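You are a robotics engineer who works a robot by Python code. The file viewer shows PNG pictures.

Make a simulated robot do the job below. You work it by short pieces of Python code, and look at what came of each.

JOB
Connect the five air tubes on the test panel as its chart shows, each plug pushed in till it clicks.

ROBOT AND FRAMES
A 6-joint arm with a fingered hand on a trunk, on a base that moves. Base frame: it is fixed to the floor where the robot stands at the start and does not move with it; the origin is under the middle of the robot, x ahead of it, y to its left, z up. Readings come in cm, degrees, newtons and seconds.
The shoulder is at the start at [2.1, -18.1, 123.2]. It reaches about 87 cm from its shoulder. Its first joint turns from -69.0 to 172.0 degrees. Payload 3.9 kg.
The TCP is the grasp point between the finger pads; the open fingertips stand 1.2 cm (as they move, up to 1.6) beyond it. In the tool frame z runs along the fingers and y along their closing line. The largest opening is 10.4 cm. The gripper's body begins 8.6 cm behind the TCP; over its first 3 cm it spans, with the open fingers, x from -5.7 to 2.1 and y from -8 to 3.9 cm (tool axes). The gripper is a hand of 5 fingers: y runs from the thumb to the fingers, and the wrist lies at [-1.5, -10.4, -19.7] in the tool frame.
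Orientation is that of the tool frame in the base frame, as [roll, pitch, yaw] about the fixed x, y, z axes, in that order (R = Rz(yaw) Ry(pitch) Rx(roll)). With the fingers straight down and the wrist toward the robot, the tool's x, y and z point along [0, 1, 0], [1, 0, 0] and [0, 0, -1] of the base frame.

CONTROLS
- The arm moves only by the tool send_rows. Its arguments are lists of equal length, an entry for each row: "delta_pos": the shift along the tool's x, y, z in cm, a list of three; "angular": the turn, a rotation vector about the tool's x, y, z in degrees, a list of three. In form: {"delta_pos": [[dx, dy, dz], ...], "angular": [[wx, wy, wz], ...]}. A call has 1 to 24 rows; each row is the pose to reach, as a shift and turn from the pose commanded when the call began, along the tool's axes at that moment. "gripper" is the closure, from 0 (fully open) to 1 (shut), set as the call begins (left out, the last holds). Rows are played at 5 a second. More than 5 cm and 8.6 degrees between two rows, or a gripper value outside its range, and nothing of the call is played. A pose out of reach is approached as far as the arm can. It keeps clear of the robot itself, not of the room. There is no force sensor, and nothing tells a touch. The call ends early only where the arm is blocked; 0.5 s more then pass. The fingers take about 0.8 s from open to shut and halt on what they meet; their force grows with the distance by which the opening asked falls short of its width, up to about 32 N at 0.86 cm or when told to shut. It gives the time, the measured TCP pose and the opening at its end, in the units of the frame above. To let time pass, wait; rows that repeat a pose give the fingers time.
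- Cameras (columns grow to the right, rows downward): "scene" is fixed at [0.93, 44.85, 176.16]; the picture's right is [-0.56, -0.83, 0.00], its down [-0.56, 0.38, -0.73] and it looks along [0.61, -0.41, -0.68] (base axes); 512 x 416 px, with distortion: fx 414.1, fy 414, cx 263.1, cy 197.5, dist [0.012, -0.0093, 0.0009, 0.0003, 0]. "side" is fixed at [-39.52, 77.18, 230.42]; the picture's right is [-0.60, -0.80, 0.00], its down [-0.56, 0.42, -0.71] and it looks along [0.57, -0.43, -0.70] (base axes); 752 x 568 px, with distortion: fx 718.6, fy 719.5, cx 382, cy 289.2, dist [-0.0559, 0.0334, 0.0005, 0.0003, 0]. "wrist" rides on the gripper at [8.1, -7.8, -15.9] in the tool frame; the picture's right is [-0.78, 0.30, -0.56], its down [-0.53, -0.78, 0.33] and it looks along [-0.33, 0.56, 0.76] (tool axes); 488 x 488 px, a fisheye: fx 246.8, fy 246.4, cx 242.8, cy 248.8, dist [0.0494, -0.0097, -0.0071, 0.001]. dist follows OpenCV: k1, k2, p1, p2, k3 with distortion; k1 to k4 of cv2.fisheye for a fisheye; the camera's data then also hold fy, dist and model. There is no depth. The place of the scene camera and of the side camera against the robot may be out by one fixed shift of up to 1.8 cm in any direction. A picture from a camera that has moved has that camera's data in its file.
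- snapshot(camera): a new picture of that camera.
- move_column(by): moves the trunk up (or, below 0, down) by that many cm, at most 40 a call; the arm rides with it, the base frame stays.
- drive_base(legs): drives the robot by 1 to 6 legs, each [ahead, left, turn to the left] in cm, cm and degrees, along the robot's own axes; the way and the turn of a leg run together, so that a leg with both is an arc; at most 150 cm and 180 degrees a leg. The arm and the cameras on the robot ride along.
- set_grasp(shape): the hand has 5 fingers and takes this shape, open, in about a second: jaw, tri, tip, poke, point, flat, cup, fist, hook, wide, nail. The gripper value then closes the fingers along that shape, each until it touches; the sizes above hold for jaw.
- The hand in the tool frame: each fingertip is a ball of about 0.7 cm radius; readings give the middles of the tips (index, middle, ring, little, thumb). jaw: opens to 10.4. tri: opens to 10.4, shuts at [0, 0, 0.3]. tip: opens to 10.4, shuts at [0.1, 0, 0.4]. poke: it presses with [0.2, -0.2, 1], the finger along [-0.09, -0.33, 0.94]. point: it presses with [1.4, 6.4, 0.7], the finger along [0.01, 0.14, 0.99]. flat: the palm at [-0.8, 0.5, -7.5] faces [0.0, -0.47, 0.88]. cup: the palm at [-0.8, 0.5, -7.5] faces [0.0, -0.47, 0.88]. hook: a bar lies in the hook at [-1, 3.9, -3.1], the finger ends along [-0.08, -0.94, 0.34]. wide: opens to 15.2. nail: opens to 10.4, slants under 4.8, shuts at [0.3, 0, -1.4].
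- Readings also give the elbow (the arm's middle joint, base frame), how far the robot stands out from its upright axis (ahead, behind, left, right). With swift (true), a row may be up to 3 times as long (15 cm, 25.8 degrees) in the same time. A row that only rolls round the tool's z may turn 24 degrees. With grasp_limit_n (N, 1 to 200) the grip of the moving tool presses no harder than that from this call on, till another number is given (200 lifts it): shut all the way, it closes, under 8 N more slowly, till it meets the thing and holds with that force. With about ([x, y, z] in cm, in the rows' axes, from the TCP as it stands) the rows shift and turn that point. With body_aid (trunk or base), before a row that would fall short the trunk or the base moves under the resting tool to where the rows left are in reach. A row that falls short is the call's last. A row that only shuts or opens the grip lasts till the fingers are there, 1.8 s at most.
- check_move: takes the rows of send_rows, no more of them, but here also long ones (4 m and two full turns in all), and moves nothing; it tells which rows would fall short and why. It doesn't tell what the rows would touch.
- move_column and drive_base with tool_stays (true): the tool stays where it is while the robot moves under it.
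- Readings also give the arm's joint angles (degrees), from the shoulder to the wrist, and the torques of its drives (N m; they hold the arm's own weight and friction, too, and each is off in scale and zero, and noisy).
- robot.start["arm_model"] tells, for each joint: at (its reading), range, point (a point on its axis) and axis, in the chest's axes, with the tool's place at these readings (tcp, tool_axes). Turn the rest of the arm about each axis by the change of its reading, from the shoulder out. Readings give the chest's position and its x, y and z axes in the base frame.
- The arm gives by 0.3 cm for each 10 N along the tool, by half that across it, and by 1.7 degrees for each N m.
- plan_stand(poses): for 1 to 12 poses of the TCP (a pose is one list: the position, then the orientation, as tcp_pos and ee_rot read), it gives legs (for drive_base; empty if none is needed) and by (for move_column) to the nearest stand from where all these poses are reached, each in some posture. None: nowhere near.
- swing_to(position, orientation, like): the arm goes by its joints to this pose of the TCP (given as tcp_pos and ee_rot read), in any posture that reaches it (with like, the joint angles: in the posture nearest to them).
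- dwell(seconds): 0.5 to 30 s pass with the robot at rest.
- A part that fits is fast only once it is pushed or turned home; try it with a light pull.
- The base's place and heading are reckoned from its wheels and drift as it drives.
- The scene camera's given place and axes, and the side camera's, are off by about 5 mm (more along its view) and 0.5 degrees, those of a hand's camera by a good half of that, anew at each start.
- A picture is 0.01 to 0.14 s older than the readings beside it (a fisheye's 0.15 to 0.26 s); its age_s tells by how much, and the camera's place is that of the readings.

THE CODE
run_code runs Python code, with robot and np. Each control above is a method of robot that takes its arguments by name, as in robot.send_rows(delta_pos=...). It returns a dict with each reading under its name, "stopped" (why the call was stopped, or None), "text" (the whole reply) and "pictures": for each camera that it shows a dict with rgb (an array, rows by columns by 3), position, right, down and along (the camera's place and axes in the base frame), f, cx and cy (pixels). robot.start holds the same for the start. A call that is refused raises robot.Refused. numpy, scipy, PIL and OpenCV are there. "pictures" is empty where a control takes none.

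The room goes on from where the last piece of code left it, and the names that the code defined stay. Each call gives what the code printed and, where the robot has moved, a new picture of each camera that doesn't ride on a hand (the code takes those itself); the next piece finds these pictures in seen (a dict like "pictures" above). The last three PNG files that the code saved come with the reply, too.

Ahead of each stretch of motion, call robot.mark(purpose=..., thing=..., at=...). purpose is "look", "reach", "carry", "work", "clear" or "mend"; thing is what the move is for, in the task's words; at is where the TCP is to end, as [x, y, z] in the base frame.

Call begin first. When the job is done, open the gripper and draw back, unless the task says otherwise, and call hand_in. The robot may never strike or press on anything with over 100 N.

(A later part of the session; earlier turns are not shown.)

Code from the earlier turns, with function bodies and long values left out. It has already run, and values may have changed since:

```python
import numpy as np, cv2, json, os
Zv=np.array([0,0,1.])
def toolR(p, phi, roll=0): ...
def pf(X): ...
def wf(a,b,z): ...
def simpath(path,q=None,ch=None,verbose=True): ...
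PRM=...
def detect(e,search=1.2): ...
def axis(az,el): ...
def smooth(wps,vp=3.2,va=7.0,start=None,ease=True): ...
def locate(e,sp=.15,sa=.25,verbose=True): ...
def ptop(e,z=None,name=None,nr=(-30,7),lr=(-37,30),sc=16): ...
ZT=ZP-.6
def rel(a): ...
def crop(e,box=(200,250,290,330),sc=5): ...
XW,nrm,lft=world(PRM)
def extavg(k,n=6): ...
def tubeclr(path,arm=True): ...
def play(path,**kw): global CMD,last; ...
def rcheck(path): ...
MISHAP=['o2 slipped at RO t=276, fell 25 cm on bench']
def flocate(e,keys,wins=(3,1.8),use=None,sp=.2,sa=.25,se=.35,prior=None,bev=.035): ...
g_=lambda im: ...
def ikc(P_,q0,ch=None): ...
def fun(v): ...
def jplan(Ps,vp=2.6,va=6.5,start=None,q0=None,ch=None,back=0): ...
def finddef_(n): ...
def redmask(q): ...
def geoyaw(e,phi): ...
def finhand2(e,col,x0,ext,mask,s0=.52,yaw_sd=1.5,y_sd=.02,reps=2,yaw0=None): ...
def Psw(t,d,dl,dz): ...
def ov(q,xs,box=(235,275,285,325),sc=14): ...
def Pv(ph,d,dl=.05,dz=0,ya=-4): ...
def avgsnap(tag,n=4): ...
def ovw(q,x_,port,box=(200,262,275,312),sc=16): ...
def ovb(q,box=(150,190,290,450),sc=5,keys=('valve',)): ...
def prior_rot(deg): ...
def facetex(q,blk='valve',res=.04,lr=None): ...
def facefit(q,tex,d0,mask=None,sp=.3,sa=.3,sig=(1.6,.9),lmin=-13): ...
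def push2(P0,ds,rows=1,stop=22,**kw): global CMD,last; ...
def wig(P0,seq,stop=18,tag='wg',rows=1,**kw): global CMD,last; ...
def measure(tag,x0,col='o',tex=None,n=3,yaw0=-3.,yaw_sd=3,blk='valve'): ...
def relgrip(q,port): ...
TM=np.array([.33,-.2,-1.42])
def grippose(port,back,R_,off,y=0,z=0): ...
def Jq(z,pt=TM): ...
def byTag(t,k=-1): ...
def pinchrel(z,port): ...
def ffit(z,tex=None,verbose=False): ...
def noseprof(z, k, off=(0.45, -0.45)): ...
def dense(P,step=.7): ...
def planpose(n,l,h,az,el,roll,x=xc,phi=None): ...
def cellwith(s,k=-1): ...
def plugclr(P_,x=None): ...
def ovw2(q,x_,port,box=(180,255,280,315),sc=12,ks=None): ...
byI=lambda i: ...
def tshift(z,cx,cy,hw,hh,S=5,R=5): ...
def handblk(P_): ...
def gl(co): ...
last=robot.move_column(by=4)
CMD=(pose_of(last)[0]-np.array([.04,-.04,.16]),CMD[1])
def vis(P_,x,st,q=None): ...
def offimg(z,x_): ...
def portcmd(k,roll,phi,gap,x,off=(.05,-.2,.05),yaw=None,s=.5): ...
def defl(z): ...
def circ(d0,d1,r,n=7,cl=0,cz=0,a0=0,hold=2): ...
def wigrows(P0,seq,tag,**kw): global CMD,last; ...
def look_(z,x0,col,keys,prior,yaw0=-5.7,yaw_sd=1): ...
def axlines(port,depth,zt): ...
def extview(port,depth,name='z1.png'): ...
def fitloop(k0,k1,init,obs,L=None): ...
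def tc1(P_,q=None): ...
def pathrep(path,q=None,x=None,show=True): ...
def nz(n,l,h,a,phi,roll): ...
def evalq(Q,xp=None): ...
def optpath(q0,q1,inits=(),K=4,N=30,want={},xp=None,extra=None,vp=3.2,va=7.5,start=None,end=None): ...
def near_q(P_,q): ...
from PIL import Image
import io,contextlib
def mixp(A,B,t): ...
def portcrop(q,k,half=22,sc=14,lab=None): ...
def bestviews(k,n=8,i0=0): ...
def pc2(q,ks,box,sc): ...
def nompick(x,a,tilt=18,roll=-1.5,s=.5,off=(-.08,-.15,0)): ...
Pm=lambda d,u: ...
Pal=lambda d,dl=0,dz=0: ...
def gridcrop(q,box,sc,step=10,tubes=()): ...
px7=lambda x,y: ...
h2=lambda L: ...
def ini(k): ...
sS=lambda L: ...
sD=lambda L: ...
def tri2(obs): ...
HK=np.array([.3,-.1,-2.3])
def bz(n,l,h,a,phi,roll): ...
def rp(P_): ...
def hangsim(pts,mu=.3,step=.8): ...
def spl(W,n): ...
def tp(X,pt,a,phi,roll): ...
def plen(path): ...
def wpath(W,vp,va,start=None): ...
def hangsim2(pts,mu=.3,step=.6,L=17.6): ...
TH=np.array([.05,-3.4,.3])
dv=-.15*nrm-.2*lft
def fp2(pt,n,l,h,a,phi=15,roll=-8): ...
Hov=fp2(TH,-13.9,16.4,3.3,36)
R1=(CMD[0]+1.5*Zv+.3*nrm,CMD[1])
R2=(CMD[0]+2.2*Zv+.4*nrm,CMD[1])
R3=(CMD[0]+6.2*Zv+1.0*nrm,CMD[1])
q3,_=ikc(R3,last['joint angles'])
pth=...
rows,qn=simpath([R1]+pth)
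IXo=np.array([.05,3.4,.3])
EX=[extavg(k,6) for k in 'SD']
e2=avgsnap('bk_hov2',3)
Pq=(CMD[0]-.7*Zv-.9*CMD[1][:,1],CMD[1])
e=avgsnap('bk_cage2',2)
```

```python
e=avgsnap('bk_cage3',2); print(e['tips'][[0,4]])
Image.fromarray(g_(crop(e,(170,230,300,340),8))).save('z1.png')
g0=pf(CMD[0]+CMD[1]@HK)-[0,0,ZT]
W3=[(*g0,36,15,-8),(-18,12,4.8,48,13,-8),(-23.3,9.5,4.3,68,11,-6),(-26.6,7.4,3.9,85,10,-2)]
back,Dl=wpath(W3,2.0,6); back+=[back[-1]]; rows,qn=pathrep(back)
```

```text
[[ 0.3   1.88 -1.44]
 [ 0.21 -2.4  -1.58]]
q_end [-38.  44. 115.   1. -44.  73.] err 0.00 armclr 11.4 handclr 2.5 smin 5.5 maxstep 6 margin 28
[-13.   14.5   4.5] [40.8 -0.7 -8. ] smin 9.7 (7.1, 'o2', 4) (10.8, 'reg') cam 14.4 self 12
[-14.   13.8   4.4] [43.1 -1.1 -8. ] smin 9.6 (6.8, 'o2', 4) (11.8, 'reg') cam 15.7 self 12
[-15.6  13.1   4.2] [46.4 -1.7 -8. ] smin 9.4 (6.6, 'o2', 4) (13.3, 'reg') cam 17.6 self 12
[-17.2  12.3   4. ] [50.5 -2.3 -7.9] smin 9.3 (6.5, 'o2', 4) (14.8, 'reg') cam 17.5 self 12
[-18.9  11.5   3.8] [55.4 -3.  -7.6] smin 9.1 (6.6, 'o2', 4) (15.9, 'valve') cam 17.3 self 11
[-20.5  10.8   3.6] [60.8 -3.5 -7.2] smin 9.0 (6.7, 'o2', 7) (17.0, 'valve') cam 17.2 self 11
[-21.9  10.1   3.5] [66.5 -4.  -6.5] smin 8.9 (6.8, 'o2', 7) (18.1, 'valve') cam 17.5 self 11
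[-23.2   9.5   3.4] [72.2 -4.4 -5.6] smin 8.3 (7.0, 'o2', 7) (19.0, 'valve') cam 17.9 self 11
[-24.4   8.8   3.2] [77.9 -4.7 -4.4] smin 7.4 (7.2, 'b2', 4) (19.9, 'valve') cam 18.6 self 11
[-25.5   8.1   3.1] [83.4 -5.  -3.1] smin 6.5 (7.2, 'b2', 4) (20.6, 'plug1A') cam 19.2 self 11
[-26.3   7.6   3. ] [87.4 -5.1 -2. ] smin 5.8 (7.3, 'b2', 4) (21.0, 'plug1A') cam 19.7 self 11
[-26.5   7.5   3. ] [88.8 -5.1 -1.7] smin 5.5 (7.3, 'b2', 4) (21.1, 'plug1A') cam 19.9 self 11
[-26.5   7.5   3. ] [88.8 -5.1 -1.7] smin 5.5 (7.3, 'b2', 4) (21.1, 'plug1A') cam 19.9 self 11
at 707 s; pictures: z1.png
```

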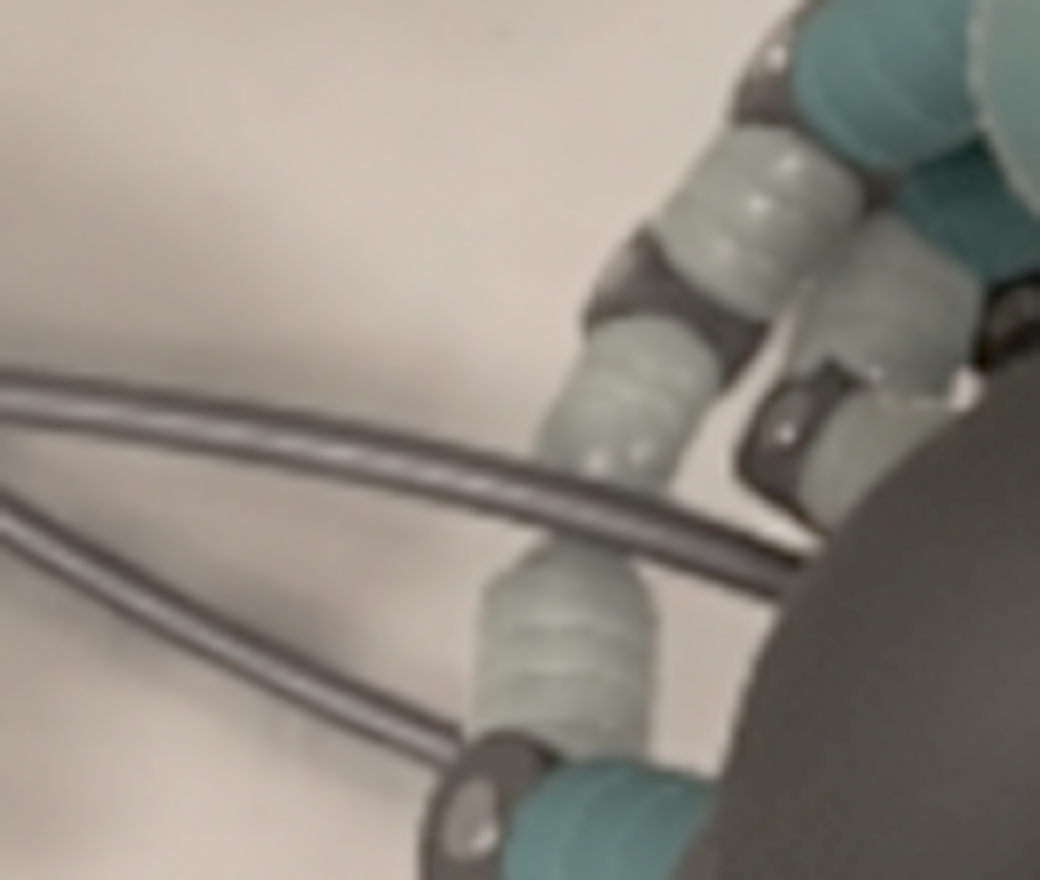

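```python
assert 'every row' in rcheck(back)
play(back)
e=avgsnap('bk_back',3); EX=[extavg(k,3) for k in 'SD']
Image.fromarray(e['rgb']).resize((976,976),Image.LANCZOS).save('w.png')
Image.fromarray(np.hstack([gridcrop(EX[0],(150,270,280,380),7,10),gridcrop(EX[1],(270,360,400,470),7,10)])).save('z1.png')
```

```text
check: every row is in reach | fingertips at the last pose, as now bent (base frame): [[39.2, 20.1, 89.0], [38.5, 18.1, 93.1], [38.2, 16.3, 93.5], [38.1, 15.2, 93.9], [38.3, 19.9, 89.0]]
t 712.1 stop None tcp [39.04 19.91 87.49] err(n,l,z) [ 0.02 -0.12 -0.17] rot err [0.21 0.04 0.07] gap 0.0 tips [0.39, 0.25, -1.27] [0.18, -0.52, -1.38]
   q [-37.8, 43.7, 0.0, 116.0, 0.6, -44.2, 72.1] tq [0.89, 7.69, 1.04, 5.24, -1.03, 0.22, 0.09]
at 712 s; pictures: scene, side, w.png, z1.png
```

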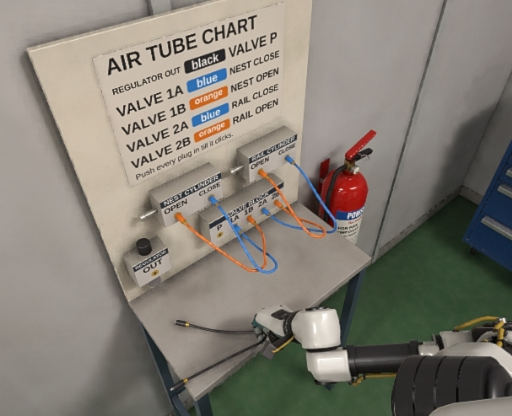

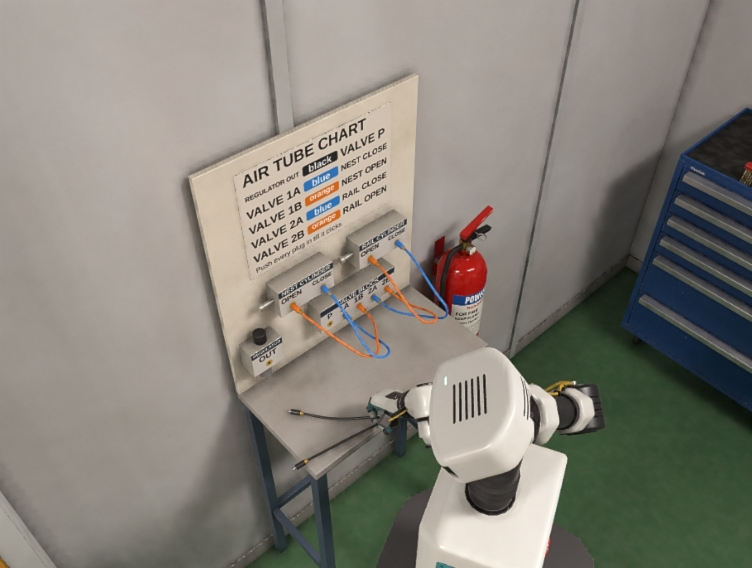

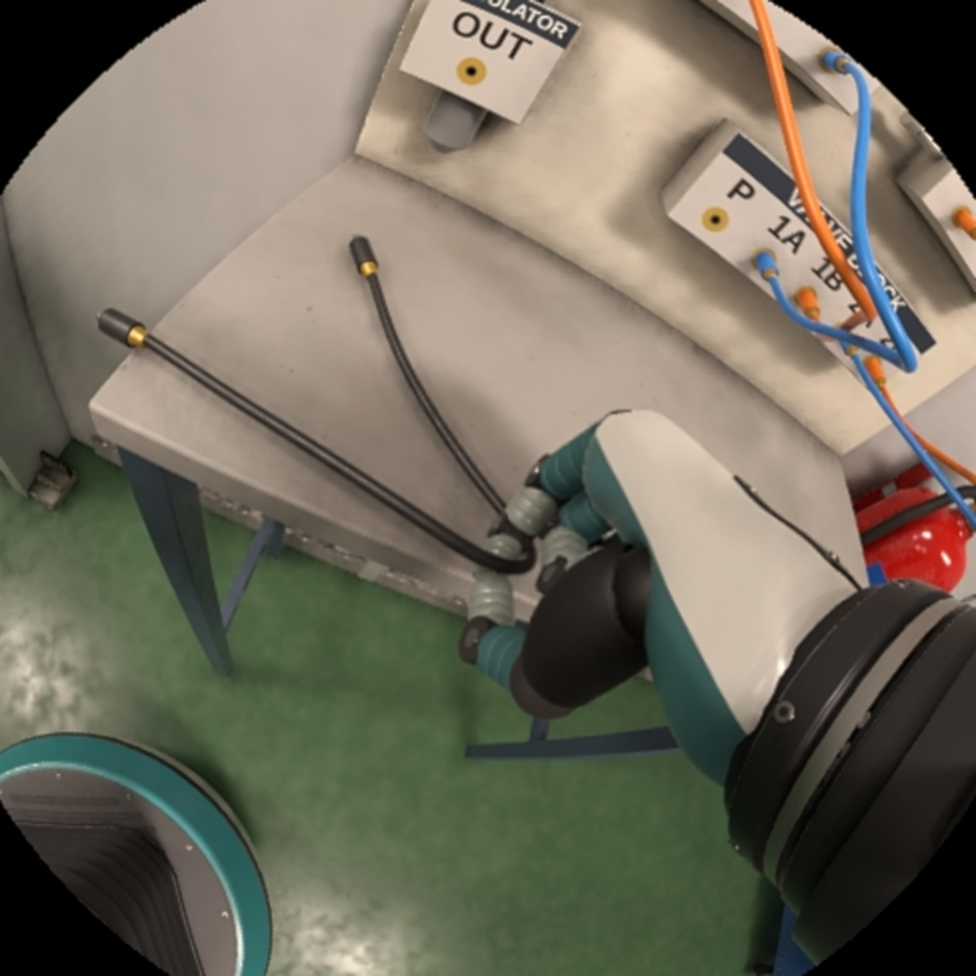

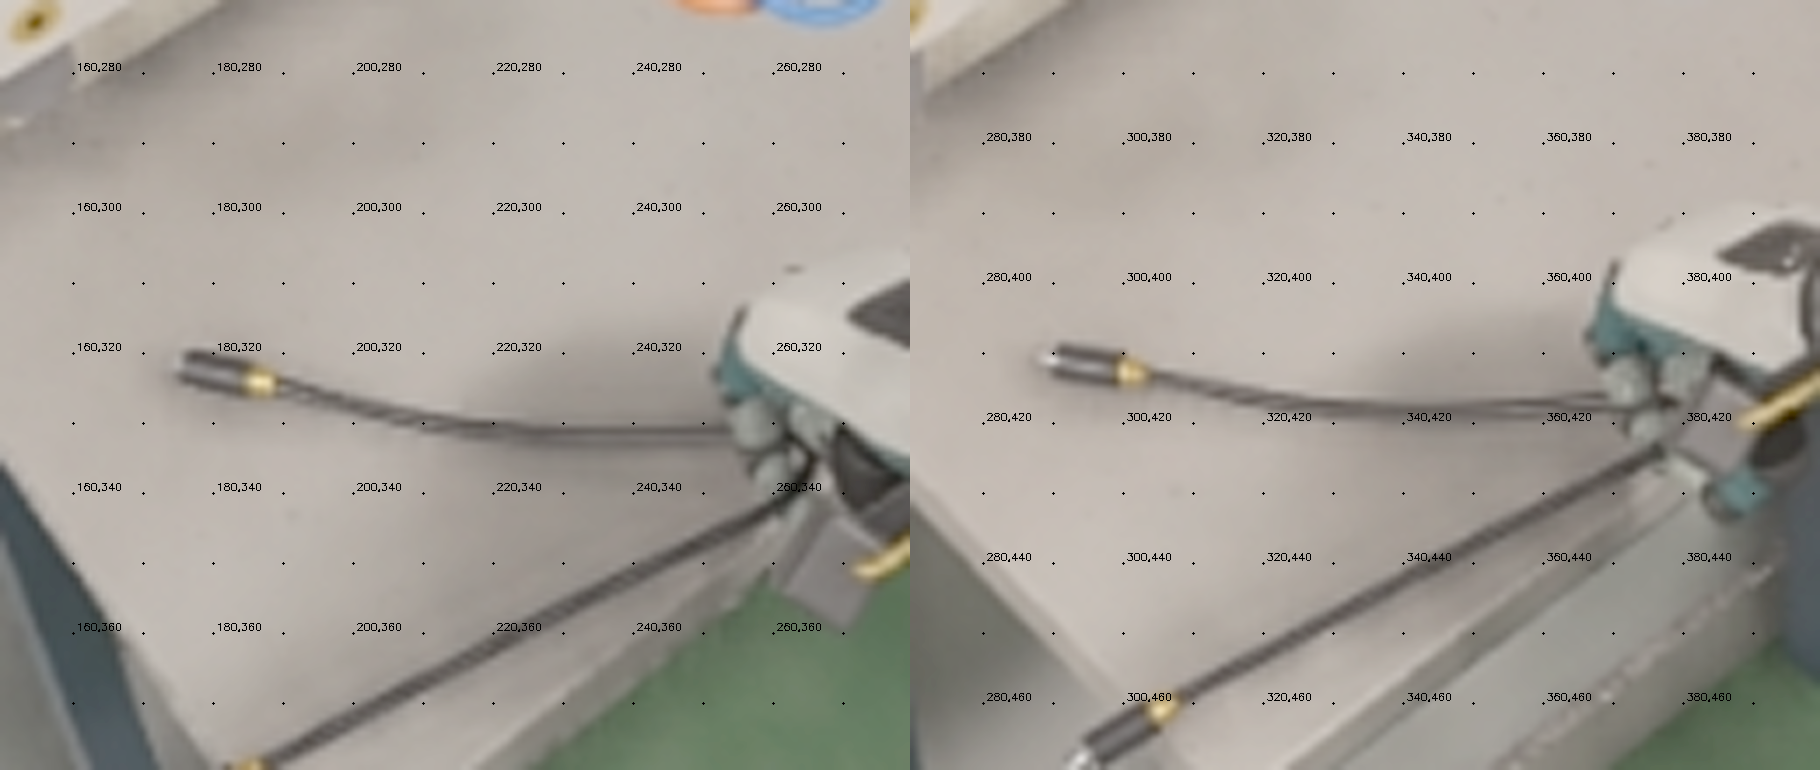

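```python
g0=pf(CMD[0]+CMD[1]@HK)-[0,0,ZT]
W4=[(*g0,85,10,-2),(-25.6,4,3.9,85,10,-2),(-24.8,.5,3.9,85,10,-1)]
p4,Dl=wpath(W4,1.5,6); p4+=[p4[-1]]*2; rows,qn=simpath(p4); tc_=tubeclr(p4); print(tc_)
assert rows[:,9].min()>3 and min(v[0] for v in tc_.values())>1.5 and 'every row' in rcheck(p4)
robot.mark(purpose='mend',thing='black tube: draw its overhanging plug back onto the bench',at=list(map(float,p4[-1][0])))
play(p4)
e=avgsnap('bk_back2',3); EX=[extavg(k,3) for k in 'SD']
Image.fromarray(e['rgb']).resize((976,976),Image.LANCZOS).save('w.png')
ptop(EX[0],name='z1.png',nr=(-32,6),lr=(-8,32),sc=22,z=ZT+.4)
```

```text
q_end [-52.  67. 105.  -8. -27. 105.] err 0.00 armclr 17.7 handclr 3.1 smin 1.6 maxstep 8 margin 14
{'o1': (10.4, 6, 4), 'b1': (13.9, 6, 8), 'o2': (6.3, 5, 5), 'b2': (4.7, 6, 5)}
Traceback (most recent call last):
  File "code493", line 4, in <module>
    assert rows[:,9].min()>3 and min(v[0] for v in tc_.values())>1.5 and 'every row' in rcheck(p4)
           ^^^^^^^^^^^^^^^^^^^^^^^^^^^^^^^^^^^^^^^^^^^^^^^^^^^^^^^^^^^^^^^^^^^^^^^^^^^^^^^^^^^^^^^
AssertionError
at 712 s; pictures: none, as the robot has not moved
```

```python
opts=[]
for a in (55,62,70,78):
    for tl in (-5,3,10):
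        W4=[(*g0,85,10,-2),(-25.6,4,3.9,(85+a)/2,(10+tl)/2,-2),(-24.6,.7,3.9,a,tl,-1)]
        p4,Dl=wpath(W4,1.5,5)
        with contextlib.redirect_stdout(io.StringIO()): rows,qn=simpath(p4)
        tc_=tubeclr(p4); opts.append((a,tl,round(float(rows[:,9].min()),1),min(v[0] for v in tc_.values()),p4)); print(opts[-1][:4])
```

```text
(55, -5, 5.7, 4.4)
(55, 3, 5.7, 4.7)
(55, 10, 5.6, 5.1)
(62, -5, 5.7, 4.5)
(62, 3, 5.6, 4.7)
(62, 10, 5.1, 5.0)
(70, -5, 5.6, 4.5)
(70, 3, 5.1, 4.6)
(70, 10, 4.1, 4.9)
(78, -5, 5.4, 4.6)
(78, 3, 4.2, 4.6)
(78, 10, 3.0, 4.7)
at 712 s; pictures: none, as the robot has not moved
```

```python
p4=[o for o in opts if o[:2]==(70,3)][0][4]; p4=p4+[p4[-1]]*2; assert 'every row' in rcheck(p4)
robot.mark(purpose='mend',thing='black tube: draw its overhanging plug back onto the bench',at=list(map(float,p4[-1][0])))
play(p4)
e=avgsnap('bk_back2',3); EX=[extavg(k,3) for k in 'SD']
Image.fromarray(e['rgb']).resize((976,976),Image.LANCZOS).save('w.png')
ptop(EX[0],name='z1.png',nr=(-32,6),lr=(-8,32),sc=22,z=ZT+.4)
```

```text
check: every row is in reach | fingertips at the last pose, as now bent (base frame): [[41.9, 13.4, 89.0], [41.0, 12.1, 93.5], [40.4, 10.5, 94.0], [39.9, 9.4, 94.5], [41.0, 13.4, 89.0]]
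t 716.3 stop None tcp [41.72 13.15 87.6 ] err(n,l,z) [ 0.1  -0.12 -0.08] rot err [ 0.    0.   -0.04] gap 0.0 tips [0.39, 0.25, -1.27] [0.18, -0.52, -1.38]
   q [-37.9, 50.5, 0.0, 112.4, -0.3, -55.2, 86.5] tq [1.32, 8.51, 0.98, 4.89, -1.25, -0.05, 0.1]
at 716 s; pictures: scene, side, w.png, z1.png
```

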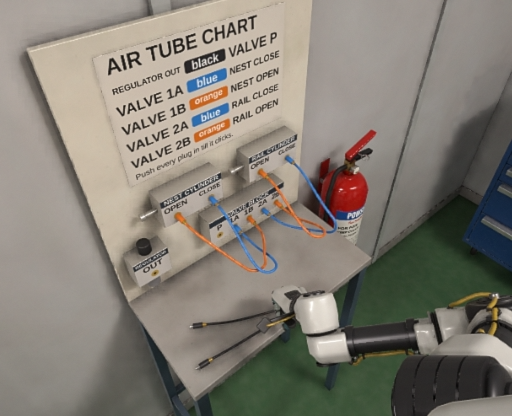

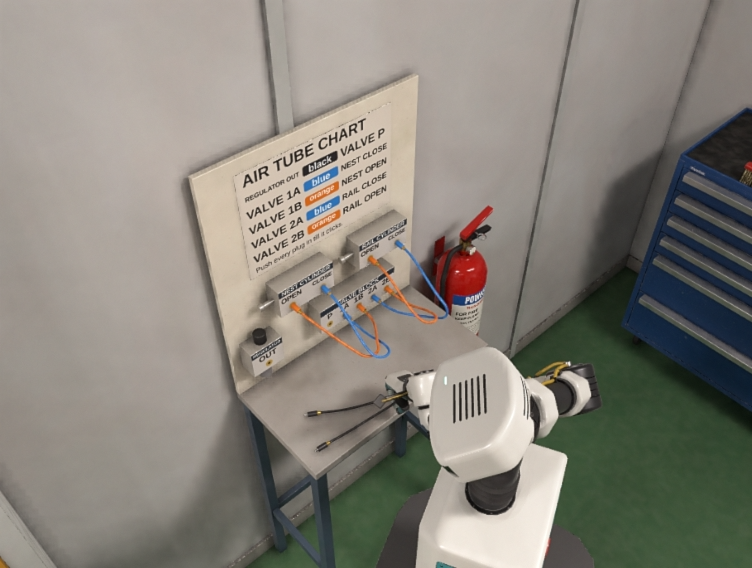

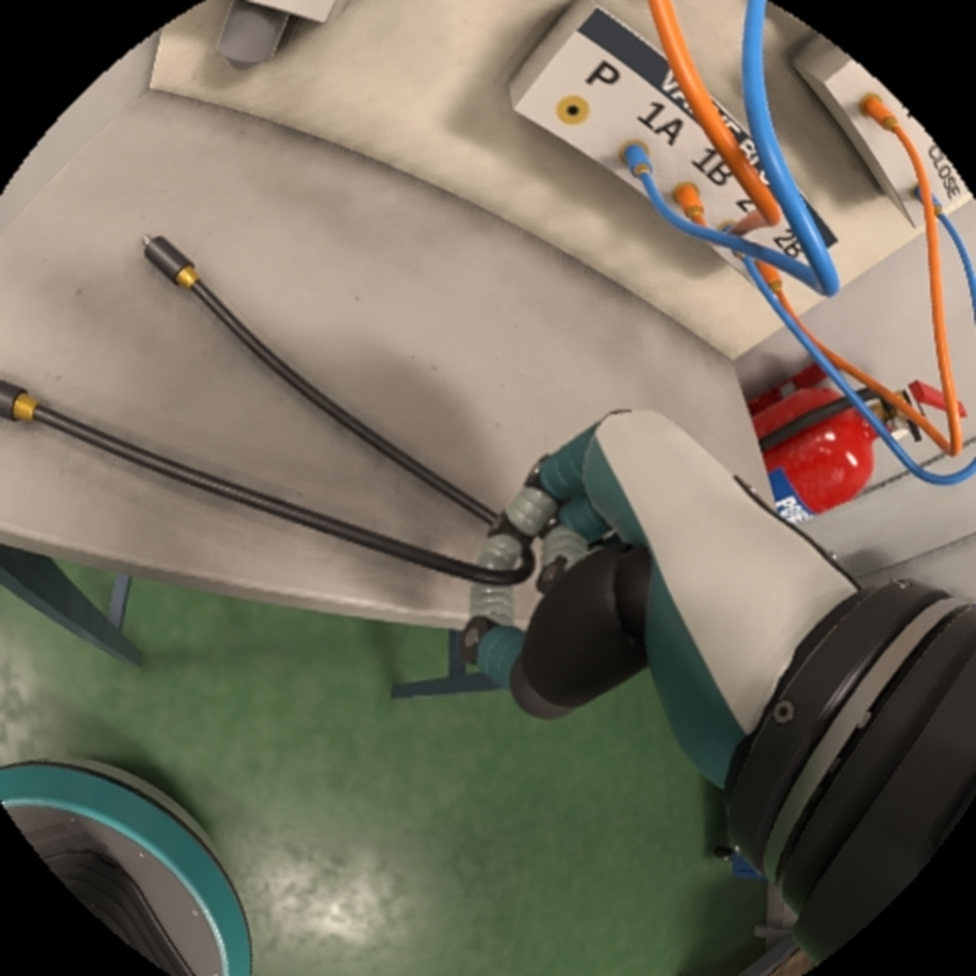

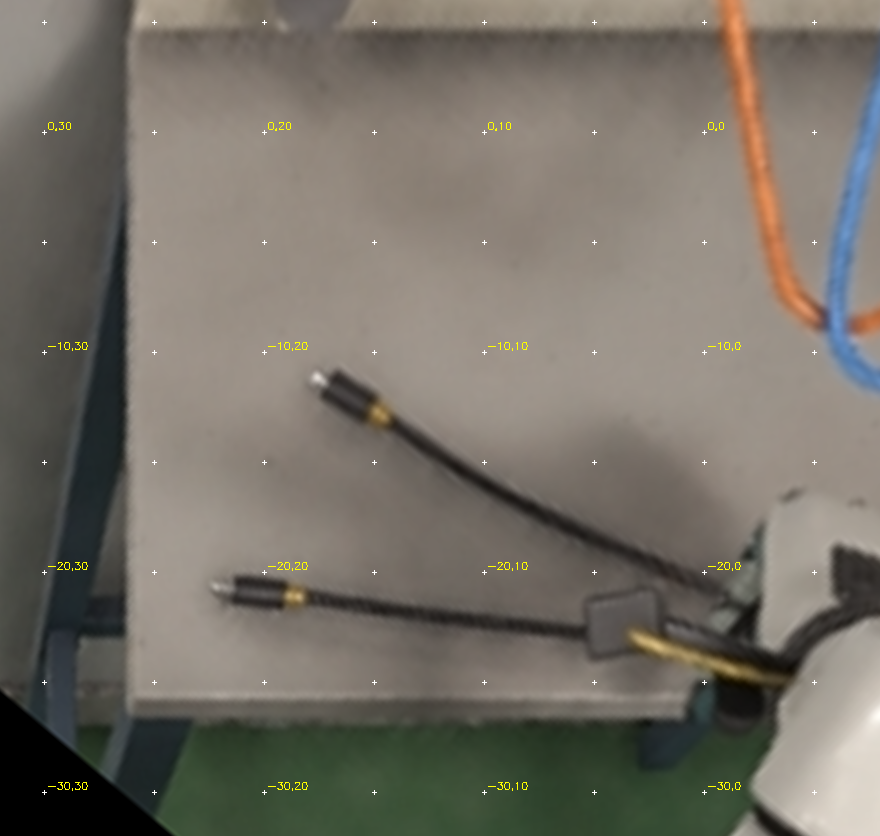

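```python
import time
for nm in ['bz','wpath','play','smooth','nompick','pickpose','benchfit','seatrep','finhand2','optpath','portcmd','pathrep','rcheck','tubeclr']:
    try:
        print(finddef_(nm))
    except Exception as ex:
        print(nm,ex)
    print('-----')
```

```text
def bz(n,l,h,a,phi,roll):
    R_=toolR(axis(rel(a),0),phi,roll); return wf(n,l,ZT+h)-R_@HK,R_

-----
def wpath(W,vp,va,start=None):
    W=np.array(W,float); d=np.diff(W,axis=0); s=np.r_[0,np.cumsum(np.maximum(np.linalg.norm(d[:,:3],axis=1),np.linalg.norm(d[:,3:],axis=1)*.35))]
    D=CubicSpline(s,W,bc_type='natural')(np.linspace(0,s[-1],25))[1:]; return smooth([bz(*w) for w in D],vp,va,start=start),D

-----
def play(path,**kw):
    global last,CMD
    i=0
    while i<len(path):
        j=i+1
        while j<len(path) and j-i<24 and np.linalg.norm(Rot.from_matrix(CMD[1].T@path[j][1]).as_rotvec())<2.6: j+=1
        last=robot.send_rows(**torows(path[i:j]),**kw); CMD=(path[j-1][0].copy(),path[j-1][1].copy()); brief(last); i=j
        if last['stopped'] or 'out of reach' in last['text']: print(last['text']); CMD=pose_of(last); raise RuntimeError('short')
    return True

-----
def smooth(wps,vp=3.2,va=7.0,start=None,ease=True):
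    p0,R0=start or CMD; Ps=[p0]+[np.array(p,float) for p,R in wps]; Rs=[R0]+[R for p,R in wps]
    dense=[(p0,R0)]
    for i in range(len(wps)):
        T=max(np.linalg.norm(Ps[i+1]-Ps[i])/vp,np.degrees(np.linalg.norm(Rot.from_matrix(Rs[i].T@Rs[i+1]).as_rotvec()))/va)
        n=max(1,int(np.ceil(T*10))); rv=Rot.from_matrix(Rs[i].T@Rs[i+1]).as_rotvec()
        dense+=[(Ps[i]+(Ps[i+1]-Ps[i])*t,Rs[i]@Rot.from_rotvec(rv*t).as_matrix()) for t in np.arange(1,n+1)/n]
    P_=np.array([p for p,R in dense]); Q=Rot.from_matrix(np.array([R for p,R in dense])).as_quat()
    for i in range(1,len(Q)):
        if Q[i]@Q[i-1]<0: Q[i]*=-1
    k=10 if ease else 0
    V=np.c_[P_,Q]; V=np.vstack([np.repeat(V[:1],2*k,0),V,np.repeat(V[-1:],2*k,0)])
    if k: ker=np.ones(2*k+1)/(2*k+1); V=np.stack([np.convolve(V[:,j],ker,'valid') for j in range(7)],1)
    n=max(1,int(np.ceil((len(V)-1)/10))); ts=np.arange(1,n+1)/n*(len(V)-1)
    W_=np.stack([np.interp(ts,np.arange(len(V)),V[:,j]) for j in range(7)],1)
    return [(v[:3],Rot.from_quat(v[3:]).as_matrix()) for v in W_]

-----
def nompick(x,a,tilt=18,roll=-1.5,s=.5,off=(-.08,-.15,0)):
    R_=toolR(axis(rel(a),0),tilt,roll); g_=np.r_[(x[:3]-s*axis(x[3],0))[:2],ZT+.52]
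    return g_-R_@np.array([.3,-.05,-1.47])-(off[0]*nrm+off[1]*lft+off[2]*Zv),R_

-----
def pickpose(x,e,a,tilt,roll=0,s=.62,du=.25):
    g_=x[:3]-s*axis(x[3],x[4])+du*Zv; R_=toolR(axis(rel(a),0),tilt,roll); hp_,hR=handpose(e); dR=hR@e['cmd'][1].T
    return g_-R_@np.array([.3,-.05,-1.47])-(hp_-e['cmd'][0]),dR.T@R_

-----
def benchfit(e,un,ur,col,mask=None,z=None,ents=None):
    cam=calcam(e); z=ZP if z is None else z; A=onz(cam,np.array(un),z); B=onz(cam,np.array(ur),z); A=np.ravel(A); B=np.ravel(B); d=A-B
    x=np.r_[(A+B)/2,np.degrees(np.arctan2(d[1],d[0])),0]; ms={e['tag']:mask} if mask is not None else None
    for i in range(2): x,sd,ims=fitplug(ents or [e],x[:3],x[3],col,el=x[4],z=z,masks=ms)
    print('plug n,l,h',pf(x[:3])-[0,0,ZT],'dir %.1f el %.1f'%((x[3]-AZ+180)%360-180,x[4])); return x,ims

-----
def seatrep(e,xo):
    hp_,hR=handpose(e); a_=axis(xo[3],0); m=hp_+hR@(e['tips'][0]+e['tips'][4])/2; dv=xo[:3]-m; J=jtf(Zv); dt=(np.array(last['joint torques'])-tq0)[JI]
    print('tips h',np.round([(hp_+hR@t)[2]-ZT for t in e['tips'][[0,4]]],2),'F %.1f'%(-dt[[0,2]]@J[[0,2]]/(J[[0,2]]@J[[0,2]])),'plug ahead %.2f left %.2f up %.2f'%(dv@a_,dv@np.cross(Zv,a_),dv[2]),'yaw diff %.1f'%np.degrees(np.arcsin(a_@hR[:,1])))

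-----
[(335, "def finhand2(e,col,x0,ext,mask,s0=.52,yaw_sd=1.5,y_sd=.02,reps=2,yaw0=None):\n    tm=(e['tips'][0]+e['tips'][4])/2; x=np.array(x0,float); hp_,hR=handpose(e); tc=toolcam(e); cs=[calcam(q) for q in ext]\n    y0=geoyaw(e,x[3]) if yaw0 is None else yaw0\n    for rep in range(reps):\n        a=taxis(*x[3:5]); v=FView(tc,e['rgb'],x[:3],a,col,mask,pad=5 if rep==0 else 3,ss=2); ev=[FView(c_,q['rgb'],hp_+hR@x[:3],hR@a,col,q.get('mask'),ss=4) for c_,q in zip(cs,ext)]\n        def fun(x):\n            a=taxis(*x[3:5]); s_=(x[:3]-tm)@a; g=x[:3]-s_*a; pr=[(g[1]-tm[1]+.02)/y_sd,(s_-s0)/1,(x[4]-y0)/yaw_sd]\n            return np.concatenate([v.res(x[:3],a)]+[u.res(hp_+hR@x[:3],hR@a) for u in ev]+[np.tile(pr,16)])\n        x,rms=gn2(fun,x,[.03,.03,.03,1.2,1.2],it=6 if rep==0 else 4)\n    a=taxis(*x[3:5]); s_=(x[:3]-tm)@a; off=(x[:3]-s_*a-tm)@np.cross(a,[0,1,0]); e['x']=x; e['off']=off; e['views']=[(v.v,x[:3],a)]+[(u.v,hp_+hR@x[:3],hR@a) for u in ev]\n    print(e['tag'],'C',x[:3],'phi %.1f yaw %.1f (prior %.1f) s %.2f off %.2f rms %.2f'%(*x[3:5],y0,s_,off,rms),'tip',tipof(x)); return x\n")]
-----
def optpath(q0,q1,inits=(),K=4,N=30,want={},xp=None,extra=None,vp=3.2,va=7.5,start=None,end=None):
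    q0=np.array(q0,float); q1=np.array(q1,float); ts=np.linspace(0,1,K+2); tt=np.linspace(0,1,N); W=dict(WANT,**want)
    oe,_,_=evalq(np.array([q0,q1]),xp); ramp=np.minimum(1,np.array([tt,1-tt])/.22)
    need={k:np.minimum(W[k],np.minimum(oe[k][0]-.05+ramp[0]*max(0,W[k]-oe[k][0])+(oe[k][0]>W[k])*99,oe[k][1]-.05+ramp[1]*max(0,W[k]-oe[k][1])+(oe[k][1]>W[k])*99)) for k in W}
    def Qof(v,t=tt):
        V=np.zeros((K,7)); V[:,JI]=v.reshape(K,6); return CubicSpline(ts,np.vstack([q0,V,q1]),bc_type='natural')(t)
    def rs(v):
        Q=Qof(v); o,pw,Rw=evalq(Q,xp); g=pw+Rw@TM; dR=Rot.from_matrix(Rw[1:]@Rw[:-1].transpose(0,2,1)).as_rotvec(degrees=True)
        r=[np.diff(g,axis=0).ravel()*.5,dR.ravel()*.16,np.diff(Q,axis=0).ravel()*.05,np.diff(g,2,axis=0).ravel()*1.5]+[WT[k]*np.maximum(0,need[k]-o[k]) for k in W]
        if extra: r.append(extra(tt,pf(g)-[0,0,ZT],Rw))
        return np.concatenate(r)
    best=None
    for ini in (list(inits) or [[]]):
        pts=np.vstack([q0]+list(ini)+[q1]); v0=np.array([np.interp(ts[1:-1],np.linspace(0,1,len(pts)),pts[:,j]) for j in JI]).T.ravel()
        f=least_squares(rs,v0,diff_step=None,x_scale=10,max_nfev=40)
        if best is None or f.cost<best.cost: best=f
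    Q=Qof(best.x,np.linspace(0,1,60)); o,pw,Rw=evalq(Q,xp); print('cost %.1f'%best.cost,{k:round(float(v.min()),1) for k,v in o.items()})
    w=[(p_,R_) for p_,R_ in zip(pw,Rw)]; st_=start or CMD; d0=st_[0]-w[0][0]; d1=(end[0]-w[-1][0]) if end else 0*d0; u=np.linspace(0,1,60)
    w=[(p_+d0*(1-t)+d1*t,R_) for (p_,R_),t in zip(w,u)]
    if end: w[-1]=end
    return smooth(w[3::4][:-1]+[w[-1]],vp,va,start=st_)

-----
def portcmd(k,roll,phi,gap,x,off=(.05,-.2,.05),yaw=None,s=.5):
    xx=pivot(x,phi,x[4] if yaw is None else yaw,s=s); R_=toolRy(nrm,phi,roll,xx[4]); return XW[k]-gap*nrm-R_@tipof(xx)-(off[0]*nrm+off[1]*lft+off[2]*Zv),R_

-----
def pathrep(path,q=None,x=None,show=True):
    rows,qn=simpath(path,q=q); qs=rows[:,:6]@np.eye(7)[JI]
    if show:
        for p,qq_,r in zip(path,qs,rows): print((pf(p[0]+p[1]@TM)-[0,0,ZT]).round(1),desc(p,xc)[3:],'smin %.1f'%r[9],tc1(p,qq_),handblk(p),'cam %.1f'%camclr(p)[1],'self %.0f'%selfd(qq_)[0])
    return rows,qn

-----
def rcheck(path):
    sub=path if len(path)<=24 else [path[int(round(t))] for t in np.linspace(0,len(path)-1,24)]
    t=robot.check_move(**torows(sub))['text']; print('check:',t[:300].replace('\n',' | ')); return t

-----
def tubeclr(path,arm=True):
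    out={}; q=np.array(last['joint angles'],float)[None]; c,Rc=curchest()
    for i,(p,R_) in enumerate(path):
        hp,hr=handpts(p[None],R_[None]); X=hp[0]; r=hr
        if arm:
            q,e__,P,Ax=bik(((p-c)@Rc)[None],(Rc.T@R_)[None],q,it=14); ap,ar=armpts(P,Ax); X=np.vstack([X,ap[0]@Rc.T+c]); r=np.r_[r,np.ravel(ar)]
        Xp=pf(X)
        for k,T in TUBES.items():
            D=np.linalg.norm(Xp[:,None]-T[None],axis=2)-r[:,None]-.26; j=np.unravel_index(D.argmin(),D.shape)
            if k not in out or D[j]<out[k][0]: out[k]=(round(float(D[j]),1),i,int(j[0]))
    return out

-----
at 716 s; pictures: none, as the robot has not moved
```

```python
for nm in ['snap','avgsnap','extavg','ptop','mosaic','crop','g_','circ','wigrows','look_','aim','pivot','extview','tiprep','ovw2','mixp','flocate','locate','detect','grippose']:
    try:
        print(finddef_(nm))
    except Exception as ex:
        print(nm,ex)
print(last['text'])
```

```text
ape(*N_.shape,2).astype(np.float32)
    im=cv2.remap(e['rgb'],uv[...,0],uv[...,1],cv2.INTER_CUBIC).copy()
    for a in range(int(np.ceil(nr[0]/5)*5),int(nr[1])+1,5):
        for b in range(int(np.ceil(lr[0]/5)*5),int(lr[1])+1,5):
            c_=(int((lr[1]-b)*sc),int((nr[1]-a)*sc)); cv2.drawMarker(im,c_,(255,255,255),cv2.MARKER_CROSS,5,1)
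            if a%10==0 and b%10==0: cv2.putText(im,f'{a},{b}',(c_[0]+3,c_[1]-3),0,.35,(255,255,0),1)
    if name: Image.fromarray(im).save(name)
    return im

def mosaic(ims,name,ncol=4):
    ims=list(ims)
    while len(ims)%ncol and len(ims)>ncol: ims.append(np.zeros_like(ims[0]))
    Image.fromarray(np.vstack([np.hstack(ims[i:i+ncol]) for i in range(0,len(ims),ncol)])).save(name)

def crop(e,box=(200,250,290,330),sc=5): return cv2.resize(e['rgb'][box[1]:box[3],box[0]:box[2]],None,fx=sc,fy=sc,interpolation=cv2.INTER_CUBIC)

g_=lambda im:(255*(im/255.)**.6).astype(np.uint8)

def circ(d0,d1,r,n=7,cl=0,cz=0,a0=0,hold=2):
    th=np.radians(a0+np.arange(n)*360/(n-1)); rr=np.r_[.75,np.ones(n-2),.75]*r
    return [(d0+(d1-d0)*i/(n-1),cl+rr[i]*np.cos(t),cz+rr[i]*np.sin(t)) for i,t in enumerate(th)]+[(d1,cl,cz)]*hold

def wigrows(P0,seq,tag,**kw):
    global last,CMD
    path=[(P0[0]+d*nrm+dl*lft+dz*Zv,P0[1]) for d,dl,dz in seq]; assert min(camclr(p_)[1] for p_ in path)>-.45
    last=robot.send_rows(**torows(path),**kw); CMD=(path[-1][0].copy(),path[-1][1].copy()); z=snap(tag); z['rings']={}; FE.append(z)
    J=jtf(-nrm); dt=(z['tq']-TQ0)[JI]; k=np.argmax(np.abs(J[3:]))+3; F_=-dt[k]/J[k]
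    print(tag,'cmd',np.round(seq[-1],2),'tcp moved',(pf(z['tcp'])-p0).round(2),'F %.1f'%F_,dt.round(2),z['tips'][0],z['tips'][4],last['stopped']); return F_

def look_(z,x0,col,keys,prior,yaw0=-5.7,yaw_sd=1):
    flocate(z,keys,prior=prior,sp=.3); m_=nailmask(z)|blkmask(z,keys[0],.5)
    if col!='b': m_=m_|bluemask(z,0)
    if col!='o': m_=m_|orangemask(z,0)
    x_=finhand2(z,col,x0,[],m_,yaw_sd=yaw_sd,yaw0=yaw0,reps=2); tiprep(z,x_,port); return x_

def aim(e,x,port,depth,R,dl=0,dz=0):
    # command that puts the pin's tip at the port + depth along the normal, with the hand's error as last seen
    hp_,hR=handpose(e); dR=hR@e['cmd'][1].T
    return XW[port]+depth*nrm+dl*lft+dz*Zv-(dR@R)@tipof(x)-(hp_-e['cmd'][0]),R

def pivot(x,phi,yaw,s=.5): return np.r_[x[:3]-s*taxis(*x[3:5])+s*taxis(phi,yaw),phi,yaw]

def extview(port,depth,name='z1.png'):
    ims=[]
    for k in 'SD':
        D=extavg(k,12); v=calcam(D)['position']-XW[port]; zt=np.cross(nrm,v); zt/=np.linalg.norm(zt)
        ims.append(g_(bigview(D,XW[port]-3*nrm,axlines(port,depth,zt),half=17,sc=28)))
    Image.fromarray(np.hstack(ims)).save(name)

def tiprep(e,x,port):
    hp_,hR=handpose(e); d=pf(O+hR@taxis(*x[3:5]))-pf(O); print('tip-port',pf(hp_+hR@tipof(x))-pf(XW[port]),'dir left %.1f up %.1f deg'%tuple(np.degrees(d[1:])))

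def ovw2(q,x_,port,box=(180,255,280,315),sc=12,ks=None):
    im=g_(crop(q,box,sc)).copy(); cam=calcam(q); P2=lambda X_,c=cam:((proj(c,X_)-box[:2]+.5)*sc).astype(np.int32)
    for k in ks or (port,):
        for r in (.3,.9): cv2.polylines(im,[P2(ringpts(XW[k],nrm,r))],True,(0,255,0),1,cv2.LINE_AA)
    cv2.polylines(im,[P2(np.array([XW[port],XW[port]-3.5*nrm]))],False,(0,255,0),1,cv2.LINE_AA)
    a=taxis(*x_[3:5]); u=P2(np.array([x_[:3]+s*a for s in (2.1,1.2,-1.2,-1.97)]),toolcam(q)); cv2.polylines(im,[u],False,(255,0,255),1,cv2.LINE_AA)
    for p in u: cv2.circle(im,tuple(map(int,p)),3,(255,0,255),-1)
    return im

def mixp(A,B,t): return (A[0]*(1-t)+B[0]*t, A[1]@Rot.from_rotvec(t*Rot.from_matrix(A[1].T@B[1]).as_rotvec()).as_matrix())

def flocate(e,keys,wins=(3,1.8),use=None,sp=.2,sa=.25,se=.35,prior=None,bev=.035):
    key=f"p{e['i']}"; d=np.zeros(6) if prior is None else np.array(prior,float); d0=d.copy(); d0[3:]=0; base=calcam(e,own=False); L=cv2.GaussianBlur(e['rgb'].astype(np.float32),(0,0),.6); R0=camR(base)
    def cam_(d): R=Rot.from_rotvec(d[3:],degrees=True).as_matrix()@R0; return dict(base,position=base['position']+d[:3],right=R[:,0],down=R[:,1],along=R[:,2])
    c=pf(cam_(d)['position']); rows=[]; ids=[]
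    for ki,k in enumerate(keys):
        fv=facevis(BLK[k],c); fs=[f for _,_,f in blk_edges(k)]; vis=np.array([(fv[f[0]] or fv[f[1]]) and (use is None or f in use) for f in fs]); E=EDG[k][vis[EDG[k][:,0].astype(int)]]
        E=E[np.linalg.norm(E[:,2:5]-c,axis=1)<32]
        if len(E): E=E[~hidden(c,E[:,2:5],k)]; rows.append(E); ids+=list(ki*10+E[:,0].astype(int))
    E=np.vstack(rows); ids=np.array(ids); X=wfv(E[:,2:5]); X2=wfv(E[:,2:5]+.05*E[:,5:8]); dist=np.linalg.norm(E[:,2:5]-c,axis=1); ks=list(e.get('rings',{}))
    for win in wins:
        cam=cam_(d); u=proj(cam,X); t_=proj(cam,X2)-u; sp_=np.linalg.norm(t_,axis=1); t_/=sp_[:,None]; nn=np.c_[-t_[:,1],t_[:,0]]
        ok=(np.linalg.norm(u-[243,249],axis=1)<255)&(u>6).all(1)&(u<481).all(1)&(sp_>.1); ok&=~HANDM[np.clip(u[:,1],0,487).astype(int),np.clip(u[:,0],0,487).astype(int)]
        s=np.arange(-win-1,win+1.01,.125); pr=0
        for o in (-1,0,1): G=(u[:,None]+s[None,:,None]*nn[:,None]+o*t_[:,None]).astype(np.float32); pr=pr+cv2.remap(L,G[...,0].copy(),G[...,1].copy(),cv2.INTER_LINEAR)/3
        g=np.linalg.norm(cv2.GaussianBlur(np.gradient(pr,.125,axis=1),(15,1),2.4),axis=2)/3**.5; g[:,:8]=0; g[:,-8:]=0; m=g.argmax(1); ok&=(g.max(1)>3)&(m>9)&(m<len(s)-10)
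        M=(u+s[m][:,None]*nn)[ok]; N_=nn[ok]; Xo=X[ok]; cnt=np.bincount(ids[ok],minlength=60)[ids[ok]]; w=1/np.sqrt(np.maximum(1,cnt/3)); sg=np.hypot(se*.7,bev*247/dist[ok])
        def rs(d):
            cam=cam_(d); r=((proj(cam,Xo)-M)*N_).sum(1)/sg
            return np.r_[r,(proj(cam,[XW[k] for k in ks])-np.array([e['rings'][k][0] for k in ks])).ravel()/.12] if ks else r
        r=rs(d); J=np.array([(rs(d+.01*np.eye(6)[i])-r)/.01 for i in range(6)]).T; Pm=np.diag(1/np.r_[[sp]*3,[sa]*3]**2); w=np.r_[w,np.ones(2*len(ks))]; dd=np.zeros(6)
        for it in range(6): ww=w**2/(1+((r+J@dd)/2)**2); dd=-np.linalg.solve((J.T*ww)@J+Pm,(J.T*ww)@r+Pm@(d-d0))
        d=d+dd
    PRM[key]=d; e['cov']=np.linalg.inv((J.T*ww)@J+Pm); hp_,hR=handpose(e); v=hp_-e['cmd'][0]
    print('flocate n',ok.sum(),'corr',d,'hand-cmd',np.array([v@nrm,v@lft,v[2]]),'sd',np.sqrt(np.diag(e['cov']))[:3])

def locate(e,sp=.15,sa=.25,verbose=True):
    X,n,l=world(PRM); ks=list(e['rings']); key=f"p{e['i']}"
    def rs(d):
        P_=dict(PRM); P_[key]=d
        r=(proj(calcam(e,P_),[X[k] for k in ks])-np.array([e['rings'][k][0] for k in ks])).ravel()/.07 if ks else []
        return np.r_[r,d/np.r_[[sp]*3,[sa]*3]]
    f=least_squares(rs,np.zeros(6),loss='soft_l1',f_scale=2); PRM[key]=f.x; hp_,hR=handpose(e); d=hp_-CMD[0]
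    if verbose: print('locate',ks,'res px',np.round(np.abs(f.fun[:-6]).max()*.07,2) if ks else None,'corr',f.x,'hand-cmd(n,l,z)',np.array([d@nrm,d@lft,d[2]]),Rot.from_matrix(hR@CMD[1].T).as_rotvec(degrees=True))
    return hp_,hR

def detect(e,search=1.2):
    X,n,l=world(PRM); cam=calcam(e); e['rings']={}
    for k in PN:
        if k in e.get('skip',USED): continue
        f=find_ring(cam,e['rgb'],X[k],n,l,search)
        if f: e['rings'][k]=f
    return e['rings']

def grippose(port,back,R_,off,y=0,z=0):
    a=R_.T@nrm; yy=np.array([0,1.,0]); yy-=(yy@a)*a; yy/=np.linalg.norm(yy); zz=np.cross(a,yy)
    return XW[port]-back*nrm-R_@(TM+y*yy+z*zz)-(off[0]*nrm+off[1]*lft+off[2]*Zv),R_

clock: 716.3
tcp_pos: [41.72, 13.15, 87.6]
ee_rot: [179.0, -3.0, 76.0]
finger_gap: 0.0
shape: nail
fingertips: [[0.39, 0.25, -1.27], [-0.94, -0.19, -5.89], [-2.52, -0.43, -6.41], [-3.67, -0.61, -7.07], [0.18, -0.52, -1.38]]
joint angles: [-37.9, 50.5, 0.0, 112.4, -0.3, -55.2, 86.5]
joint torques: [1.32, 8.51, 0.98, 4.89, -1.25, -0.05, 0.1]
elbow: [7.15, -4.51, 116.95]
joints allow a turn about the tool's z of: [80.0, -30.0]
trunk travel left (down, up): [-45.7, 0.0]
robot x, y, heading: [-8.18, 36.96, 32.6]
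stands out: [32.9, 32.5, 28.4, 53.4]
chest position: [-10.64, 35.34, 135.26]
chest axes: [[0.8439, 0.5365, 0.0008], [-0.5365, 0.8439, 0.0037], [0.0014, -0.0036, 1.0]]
at 716 s; pictures: none, as the robot has not moved
```

```python
print(finddef_('cellwith')); print(finddef_('finddef_'))
from PIL import Image
w=robot.snapshot(camera='wrist')['pictures']['wrist']; sc=robot.snapshot(camera='scene')['pictures']['scene']; sd=robot.snapshot(camera='side')['pictures']['side']
Image.fromarray(np.array(w['rgb'],np.uint8)).resize((976,976),Image.LANCZOS).save('w.png')
Image.fromarray(np.array(sc['rgb'],np.uint8)).resize((1536,1248),Image.LANCZOS).save('sc.png')
Image.fromarray(np.array(sd['rgb'],np.uint8)).resize((1504,1136),Image.LANCZOS).save('sd.png')
```

```text
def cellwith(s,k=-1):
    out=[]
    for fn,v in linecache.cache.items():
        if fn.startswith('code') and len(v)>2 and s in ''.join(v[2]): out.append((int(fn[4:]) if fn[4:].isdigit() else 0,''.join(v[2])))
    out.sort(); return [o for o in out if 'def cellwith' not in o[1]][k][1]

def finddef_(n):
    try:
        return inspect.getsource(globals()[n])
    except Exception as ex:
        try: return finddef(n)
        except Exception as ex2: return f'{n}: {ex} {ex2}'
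at 716 s; pictures: w.png, sc.png, sd.png
```

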